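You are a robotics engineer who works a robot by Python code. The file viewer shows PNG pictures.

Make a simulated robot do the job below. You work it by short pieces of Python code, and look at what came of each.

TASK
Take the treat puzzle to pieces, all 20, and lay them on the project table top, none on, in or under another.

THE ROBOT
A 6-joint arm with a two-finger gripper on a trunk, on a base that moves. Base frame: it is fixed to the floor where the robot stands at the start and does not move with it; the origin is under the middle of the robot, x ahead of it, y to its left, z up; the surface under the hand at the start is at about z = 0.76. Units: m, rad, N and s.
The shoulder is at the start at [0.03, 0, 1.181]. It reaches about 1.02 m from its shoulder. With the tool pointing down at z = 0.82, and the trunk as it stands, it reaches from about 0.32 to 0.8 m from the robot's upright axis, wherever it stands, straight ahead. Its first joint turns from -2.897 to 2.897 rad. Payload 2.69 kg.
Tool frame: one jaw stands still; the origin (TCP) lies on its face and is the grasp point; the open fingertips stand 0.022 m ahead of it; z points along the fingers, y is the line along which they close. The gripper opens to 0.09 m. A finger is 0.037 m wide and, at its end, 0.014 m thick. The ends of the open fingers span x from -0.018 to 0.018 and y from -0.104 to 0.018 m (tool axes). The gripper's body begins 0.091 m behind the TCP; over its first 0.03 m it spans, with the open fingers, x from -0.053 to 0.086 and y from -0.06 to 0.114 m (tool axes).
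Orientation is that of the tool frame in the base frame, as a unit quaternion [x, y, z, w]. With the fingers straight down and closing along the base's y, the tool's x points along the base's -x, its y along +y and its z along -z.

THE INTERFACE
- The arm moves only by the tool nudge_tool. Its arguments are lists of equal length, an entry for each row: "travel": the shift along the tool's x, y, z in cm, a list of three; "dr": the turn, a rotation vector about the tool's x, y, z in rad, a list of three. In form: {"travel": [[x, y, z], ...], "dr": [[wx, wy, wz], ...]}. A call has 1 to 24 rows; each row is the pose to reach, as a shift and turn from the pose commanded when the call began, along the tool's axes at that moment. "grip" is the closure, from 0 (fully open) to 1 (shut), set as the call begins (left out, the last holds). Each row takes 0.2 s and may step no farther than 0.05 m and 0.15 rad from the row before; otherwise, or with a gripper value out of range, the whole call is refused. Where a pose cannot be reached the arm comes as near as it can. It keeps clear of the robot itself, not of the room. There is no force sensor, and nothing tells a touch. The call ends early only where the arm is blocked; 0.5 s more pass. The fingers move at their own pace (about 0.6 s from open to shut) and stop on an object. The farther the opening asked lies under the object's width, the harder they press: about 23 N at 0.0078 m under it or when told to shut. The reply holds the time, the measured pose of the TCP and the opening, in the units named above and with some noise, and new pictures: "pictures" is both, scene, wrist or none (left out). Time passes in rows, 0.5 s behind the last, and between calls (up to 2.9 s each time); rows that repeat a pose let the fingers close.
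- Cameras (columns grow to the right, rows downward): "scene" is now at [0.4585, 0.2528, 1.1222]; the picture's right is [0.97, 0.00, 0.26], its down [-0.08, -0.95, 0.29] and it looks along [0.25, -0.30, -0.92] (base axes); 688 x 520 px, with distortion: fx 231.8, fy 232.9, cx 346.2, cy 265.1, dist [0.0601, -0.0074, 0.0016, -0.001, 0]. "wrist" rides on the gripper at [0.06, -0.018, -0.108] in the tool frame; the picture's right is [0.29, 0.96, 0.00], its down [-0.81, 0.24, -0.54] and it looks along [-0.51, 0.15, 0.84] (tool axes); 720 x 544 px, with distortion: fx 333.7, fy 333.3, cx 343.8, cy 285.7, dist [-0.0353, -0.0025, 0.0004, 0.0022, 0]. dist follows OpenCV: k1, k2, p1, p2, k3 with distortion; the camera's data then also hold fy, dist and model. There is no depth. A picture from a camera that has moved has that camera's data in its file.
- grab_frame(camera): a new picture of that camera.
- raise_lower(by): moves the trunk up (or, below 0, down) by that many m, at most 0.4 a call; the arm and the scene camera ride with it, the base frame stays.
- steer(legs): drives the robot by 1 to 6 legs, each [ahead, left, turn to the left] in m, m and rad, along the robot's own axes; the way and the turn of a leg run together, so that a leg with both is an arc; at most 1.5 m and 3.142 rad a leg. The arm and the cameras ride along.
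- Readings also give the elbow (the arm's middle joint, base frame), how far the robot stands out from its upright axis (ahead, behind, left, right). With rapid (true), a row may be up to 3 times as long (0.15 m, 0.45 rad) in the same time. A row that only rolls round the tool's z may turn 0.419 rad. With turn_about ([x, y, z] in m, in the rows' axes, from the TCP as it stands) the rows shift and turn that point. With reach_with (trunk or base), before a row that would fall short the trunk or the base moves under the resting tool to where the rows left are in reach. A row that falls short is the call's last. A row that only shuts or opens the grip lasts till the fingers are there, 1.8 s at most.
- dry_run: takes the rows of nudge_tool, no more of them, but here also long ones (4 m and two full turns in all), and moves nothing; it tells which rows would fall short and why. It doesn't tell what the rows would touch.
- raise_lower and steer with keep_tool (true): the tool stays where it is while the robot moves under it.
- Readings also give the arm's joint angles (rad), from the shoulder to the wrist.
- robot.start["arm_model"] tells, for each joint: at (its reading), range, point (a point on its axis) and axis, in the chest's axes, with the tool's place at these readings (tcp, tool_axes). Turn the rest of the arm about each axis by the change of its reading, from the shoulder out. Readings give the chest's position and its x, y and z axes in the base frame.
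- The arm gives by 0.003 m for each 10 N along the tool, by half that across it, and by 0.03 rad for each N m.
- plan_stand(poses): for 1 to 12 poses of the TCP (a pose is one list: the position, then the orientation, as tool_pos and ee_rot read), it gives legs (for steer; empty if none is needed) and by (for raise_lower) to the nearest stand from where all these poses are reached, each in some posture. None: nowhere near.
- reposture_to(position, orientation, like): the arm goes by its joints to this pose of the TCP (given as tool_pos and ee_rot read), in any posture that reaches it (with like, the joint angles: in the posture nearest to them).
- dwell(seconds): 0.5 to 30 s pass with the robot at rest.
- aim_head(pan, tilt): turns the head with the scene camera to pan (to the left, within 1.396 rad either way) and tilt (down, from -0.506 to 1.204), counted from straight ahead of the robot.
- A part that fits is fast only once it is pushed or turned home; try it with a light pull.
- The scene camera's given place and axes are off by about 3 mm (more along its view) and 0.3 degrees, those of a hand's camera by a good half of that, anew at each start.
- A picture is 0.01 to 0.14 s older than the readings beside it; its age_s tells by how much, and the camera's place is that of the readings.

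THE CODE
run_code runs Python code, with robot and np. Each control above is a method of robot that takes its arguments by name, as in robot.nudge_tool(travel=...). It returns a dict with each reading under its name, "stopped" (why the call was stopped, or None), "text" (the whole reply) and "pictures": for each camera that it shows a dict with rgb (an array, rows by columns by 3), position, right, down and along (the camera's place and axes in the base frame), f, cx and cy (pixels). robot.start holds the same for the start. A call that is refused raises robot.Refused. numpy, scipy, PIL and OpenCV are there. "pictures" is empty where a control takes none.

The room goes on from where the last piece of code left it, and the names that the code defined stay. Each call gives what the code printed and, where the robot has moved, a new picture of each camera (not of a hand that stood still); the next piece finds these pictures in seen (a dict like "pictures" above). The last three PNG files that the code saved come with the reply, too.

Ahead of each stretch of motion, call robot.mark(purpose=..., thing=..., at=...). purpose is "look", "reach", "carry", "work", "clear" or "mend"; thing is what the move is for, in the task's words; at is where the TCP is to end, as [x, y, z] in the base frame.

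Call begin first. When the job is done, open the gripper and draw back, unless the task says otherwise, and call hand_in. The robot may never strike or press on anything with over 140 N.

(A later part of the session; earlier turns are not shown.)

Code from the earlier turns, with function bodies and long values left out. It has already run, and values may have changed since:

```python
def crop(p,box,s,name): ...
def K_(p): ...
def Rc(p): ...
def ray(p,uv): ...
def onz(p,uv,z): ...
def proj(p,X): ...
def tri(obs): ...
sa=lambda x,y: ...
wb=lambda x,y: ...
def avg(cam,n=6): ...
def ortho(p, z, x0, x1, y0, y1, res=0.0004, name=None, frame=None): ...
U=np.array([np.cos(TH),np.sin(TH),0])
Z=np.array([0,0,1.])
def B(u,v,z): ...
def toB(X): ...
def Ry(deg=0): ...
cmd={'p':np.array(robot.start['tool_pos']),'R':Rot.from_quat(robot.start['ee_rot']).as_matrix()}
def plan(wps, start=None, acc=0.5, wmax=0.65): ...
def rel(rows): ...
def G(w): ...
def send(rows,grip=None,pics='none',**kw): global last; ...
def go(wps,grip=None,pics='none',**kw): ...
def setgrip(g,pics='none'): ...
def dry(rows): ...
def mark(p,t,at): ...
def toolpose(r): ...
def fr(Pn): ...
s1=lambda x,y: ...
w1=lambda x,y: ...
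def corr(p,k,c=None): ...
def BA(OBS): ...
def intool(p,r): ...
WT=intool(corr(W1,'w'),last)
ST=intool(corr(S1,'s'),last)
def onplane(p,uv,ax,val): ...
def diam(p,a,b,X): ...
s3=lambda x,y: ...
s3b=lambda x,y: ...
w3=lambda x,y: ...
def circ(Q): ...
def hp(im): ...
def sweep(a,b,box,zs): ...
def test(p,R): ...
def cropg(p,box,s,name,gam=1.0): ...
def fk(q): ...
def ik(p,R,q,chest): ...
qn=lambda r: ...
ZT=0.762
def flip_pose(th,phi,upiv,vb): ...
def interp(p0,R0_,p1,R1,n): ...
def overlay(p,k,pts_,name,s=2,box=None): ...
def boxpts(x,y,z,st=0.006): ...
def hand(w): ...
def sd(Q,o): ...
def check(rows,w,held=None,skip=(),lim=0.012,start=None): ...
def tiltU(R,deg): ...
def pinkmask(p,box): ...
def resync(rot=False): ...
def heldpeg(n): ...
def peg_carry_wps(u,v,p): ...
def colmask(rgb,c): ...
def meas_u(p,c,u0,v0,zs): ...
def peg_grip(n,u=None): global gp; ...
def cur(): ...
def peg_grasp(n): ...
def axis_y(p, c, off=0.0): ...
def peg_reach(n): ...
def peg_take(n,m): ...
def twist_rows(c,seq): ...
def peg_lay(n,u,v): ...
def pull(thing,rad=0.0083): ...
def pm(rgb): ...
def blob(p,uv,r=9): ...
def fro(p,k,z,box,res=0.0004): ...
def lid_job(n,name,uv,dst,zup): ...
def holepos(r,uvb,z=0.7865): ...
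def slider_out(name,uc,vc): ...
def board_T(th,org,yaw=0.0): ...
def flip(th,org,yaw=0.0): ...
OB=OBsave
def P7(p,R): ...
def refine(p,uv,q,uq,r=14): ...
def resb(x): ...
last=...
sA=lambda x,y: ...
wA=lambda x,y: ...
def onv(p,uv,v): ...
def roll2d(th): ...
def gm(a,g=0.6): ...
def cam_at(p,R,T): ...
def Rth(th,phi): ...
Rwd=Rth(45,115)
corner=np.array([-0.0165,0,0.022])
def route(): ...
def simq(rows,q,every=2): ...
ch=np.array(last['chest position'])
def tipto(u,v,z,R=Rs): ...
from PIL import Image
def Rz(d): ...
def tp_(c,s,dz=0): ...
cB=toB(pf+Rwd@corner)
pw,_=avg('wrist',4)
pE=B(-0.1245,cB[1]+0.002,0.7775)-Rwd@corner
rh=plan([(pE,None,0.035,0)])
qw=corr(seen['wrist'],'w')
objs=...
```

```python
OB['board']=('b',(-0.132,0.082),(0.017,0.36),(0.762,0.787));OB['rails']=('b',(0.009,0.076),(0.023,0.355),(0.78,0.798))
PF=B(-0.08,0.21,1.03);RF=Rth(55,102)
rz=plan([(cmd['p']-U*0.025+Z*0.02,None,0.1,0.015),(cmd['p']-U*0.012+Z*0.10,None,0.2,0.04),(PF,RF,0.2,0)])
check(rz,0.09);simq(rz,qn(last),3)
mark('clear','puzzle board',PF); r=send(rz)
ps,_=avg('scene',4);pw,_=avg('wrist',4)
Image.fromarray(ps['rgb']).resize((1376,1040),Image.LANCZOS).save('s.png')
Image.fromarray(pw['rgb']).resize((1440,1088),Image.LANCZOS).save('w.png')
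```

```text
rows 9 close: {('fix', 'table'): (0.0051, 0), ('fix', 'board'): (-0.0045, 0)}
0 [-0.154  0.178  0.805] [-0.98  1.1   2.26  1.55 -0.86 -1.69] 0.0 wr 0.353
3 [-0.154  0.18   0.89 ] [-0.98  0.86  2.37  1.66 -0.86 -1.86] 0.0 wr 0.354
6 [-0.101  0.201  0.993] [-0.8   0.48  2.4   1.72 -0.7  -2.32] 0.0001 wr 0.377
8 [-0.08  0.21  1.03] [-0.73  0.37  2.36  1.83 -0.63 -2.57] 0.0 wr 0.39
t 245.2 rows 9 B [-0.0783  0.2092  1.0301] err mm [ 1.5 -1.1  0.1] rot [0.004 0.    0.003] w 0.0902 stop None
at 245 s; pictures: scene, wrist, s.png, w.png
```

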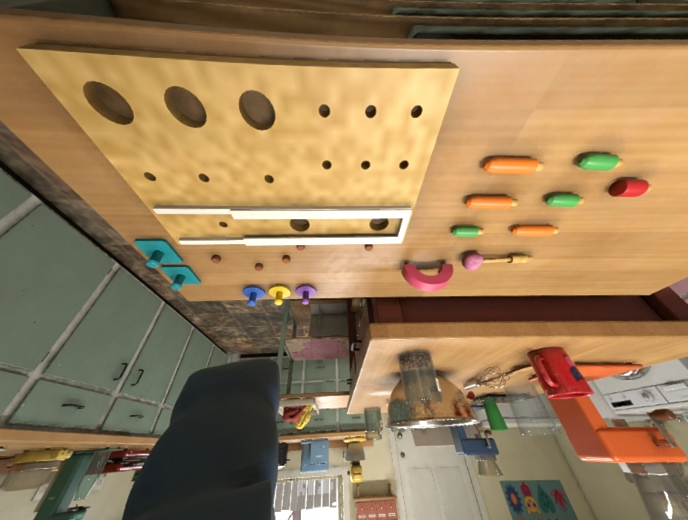

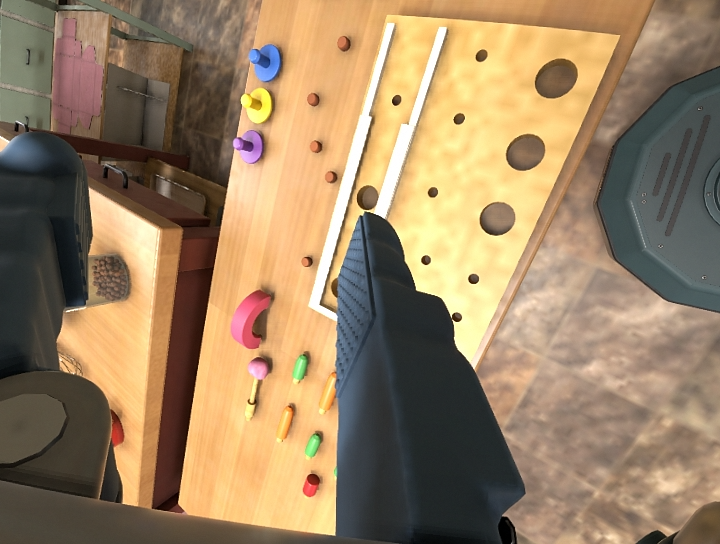

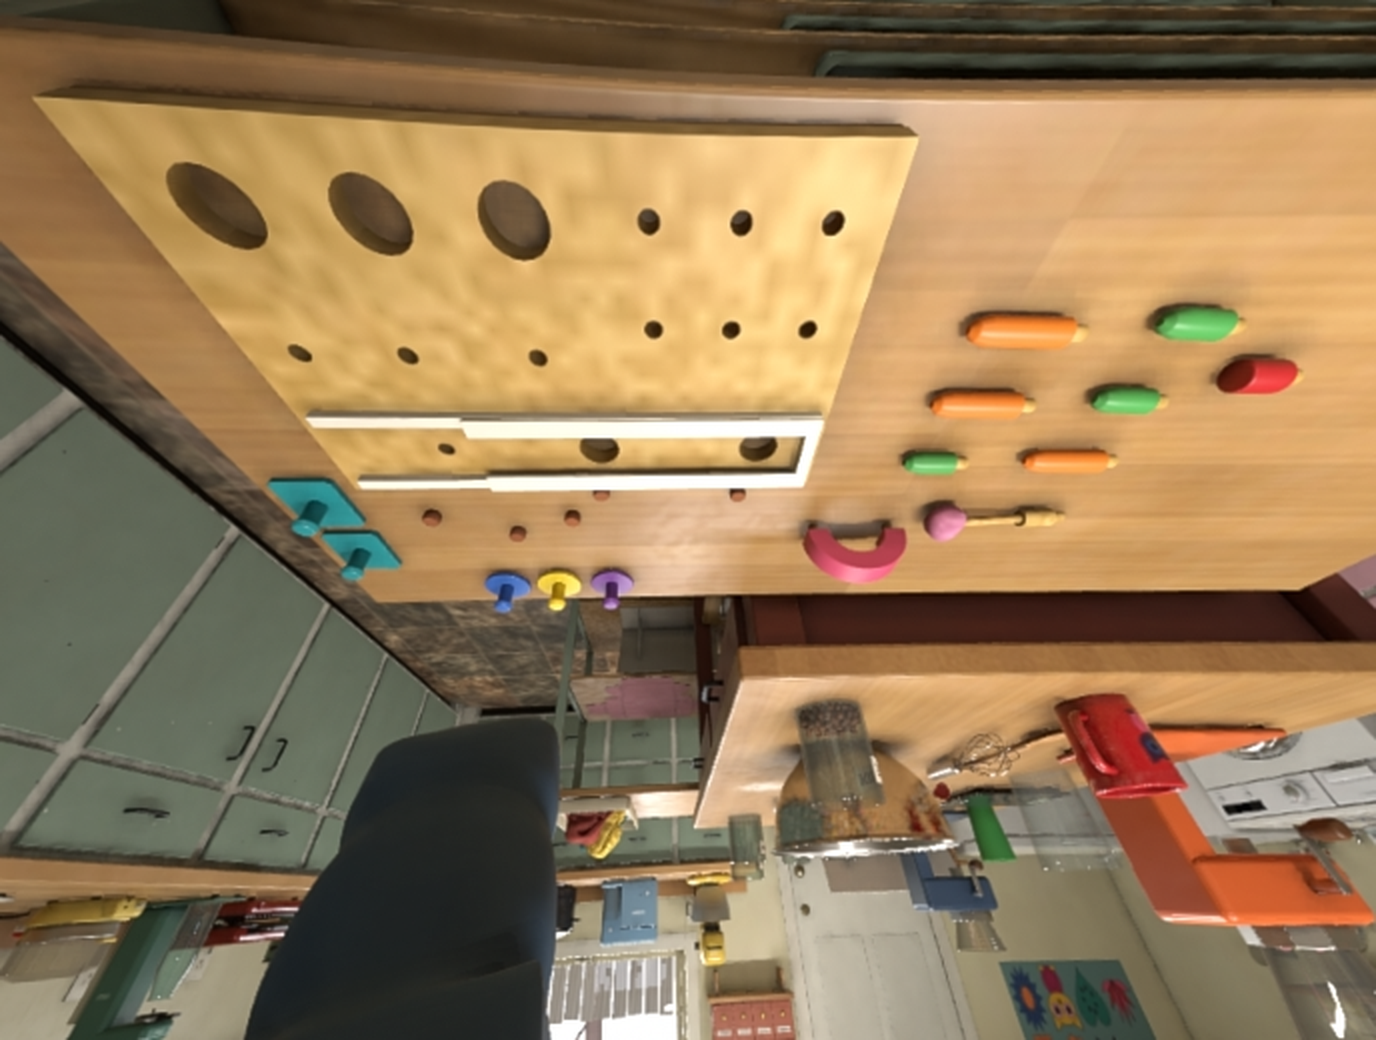

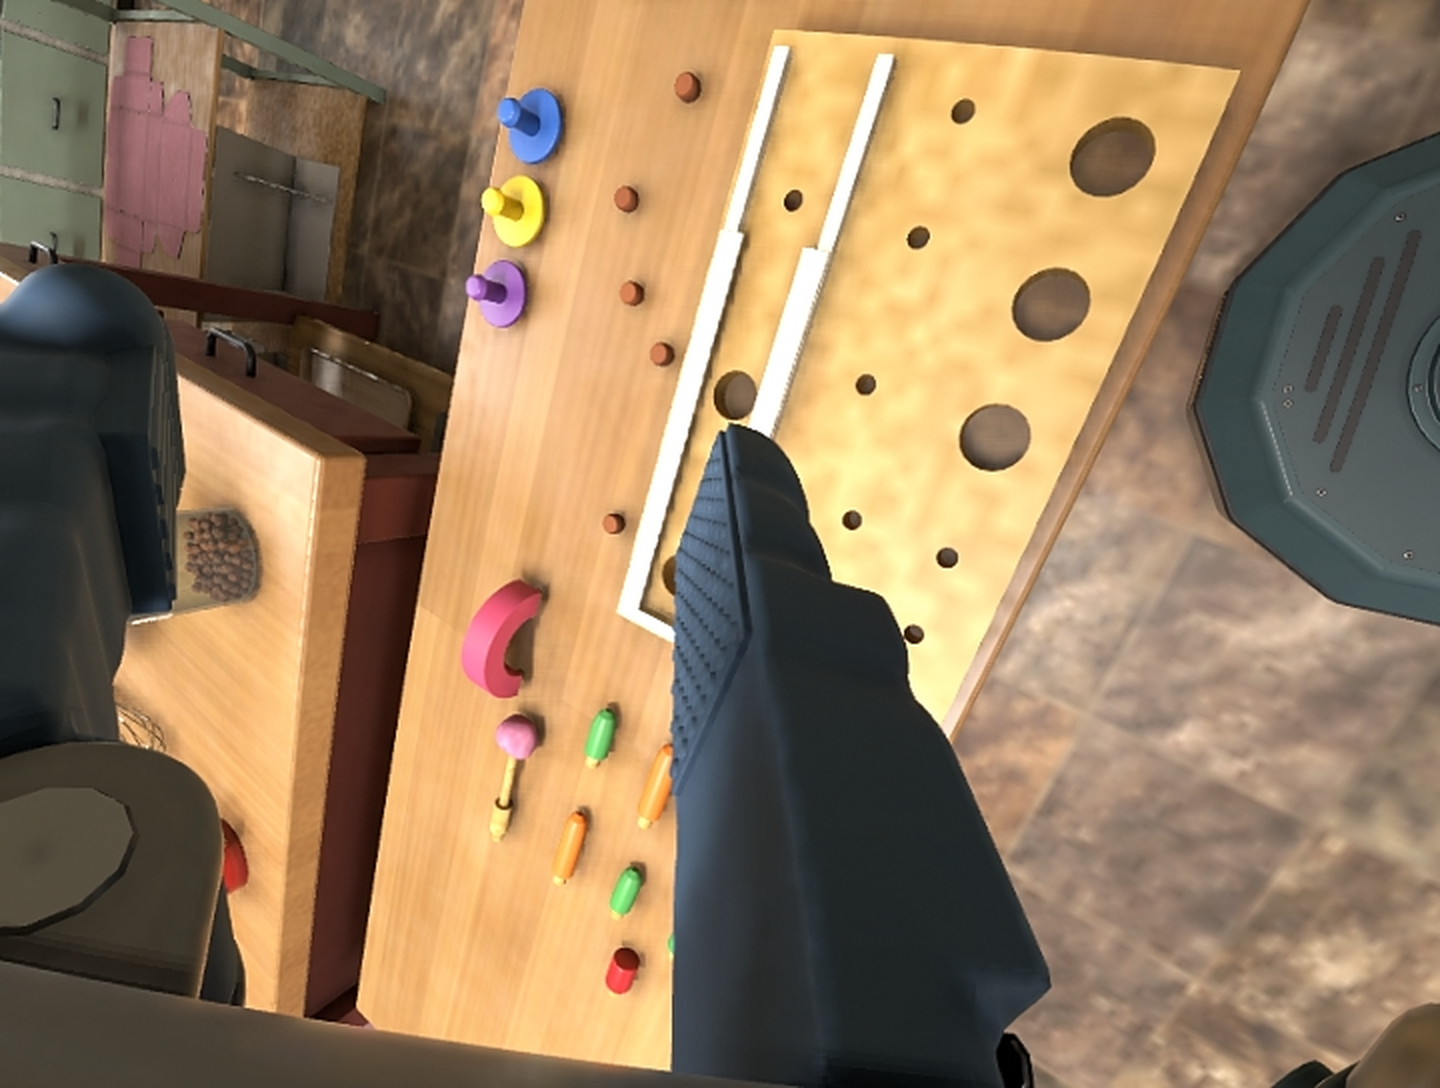

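```python
qs=corr(ps,'s');qw=corr(pw,'w')
a=ortho(qs,0.768,-0.17,0.32,-0.11,0.72,0.0006,frame=fr); Image.fromarray(a).save('top.png')
for n,uv in dict(t1=(661/2,354/2),t2=(613/2,523/2),tb=(687/2,87/2),tp=(626/2,198/2),ty=(632/2,293/2)).items(): print(n,toB(onz(qw,uv,ZT+0.0065)).round(4))
for n,uv in dict(far_right=(774/2,30/2),near_right=(1240/2,70/2)).items(): print(n,toB(onz(qw,uv,0.786)).round(4))
for n,uv in dict(near_left=(917/2,136/2),near_right=(35/2,98/2)).items(): print('s',n,toB(onz(qs,uv,0.786)).round(4))
crop(ps,(390,230,560,305),8,'c1.png'); crop(ps,(120,215,330,315),6,'c2.png')
```

```text
t1 [0.1093 0.195  0.7685]
t2 [0.1113 0.3112 0.7685]
tb [0.1408 0.0467 0.7685]
tp [0.1649 0.1119 0.7685]
ty [0.1425 0.165  0.7685]
far_right [0.084  0.0217 0.786 ]
near_right [-0.1254  0.0182  0.786 ]
s near_left [-0.1337  0.3574  0.786 ]
s near_right [-0.1278  0.0211  0.786 ]
at 245 s; pictures: top.png, c1.png, c2.png
```

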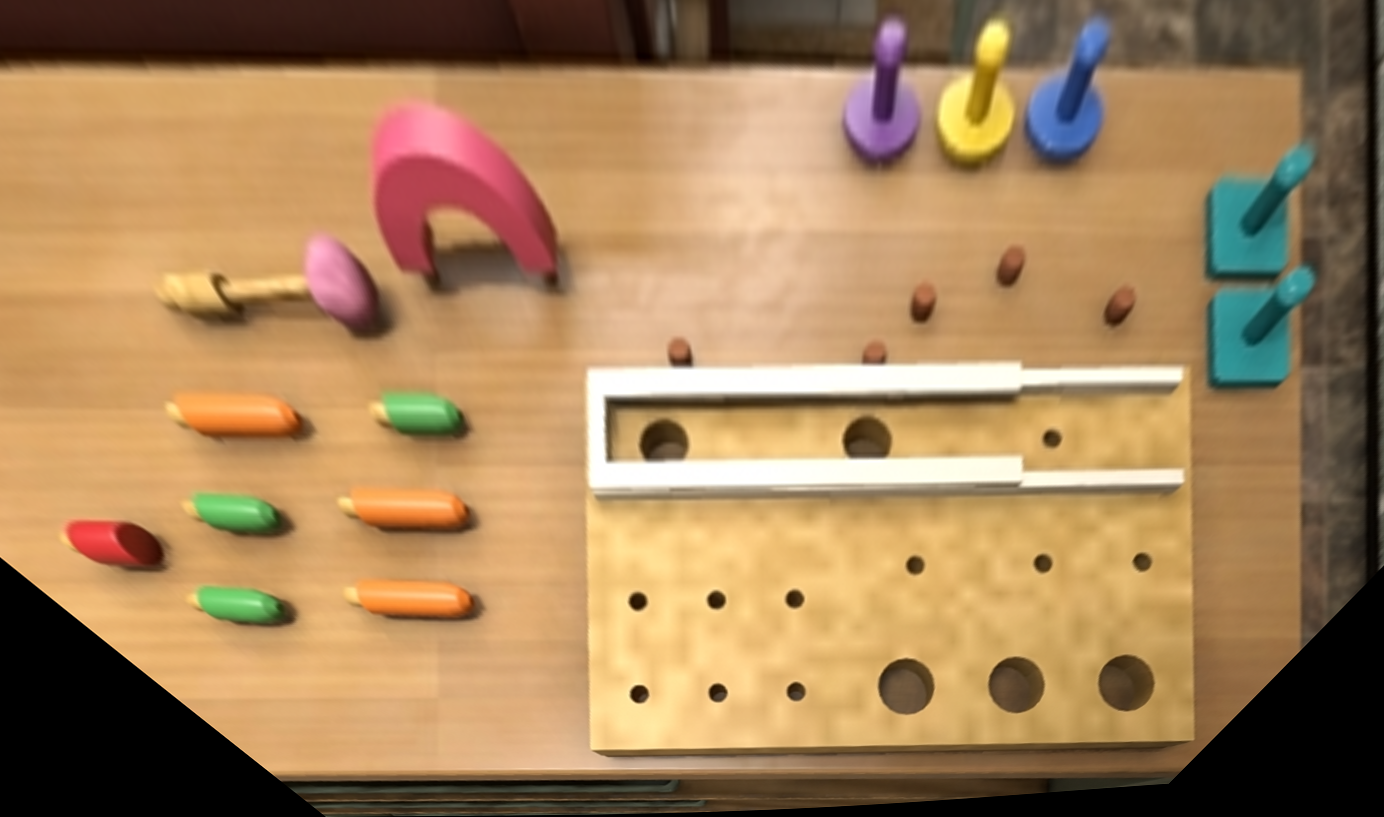

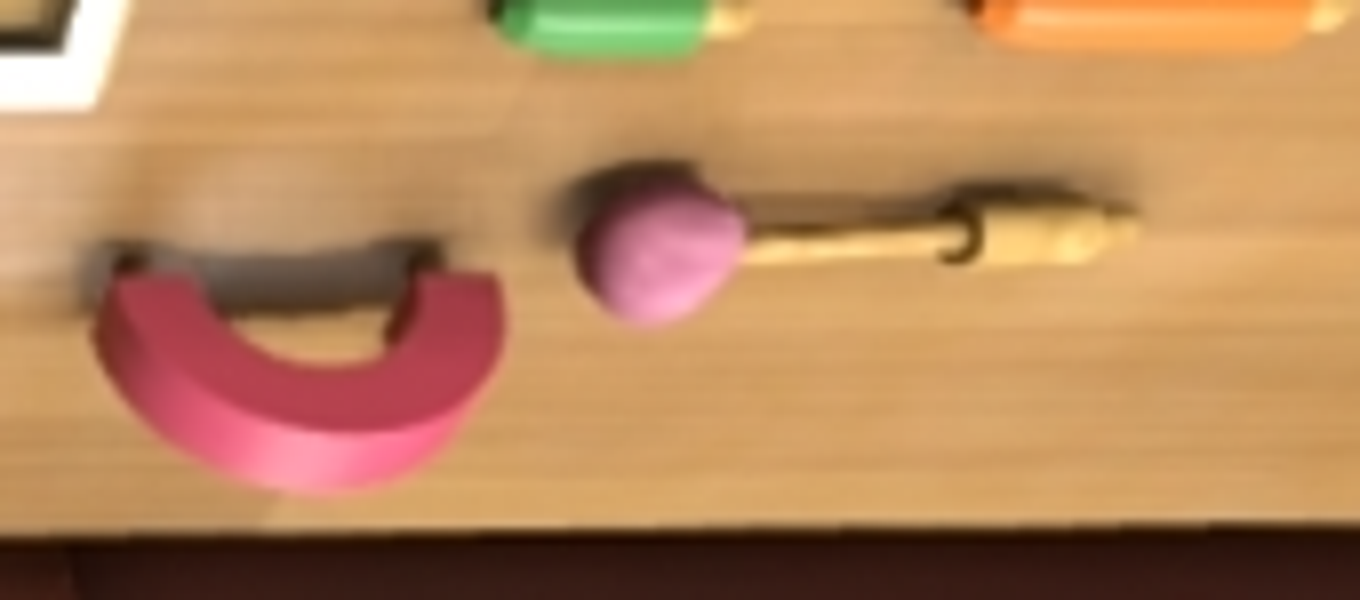

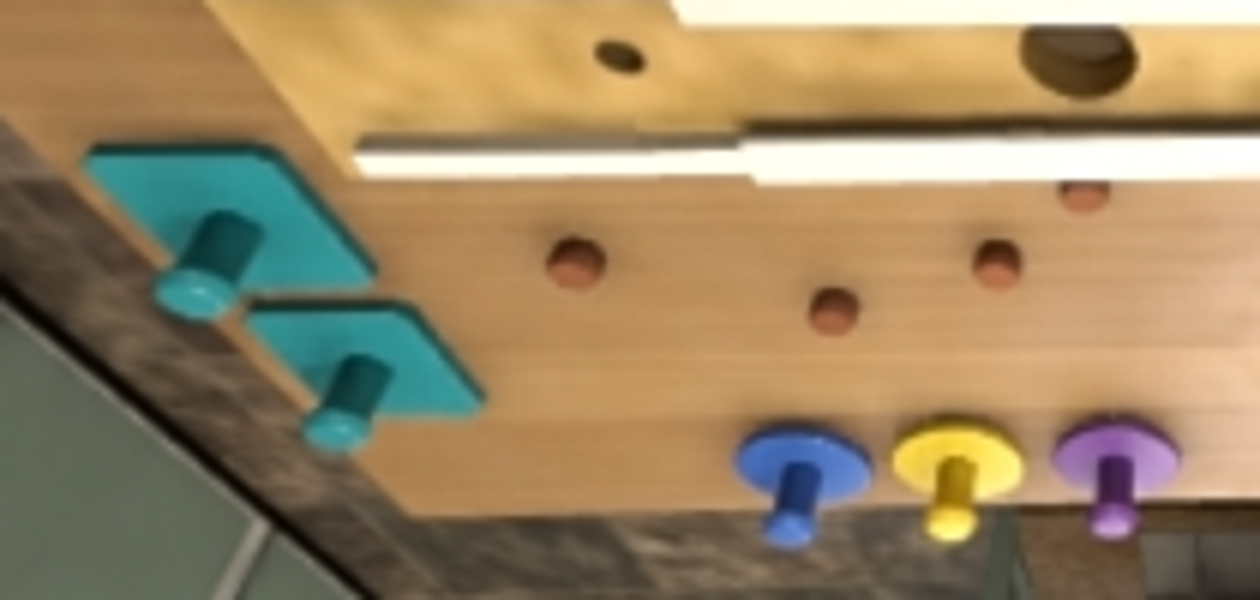

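Request:
hand_in()

```text
Handed in.
```

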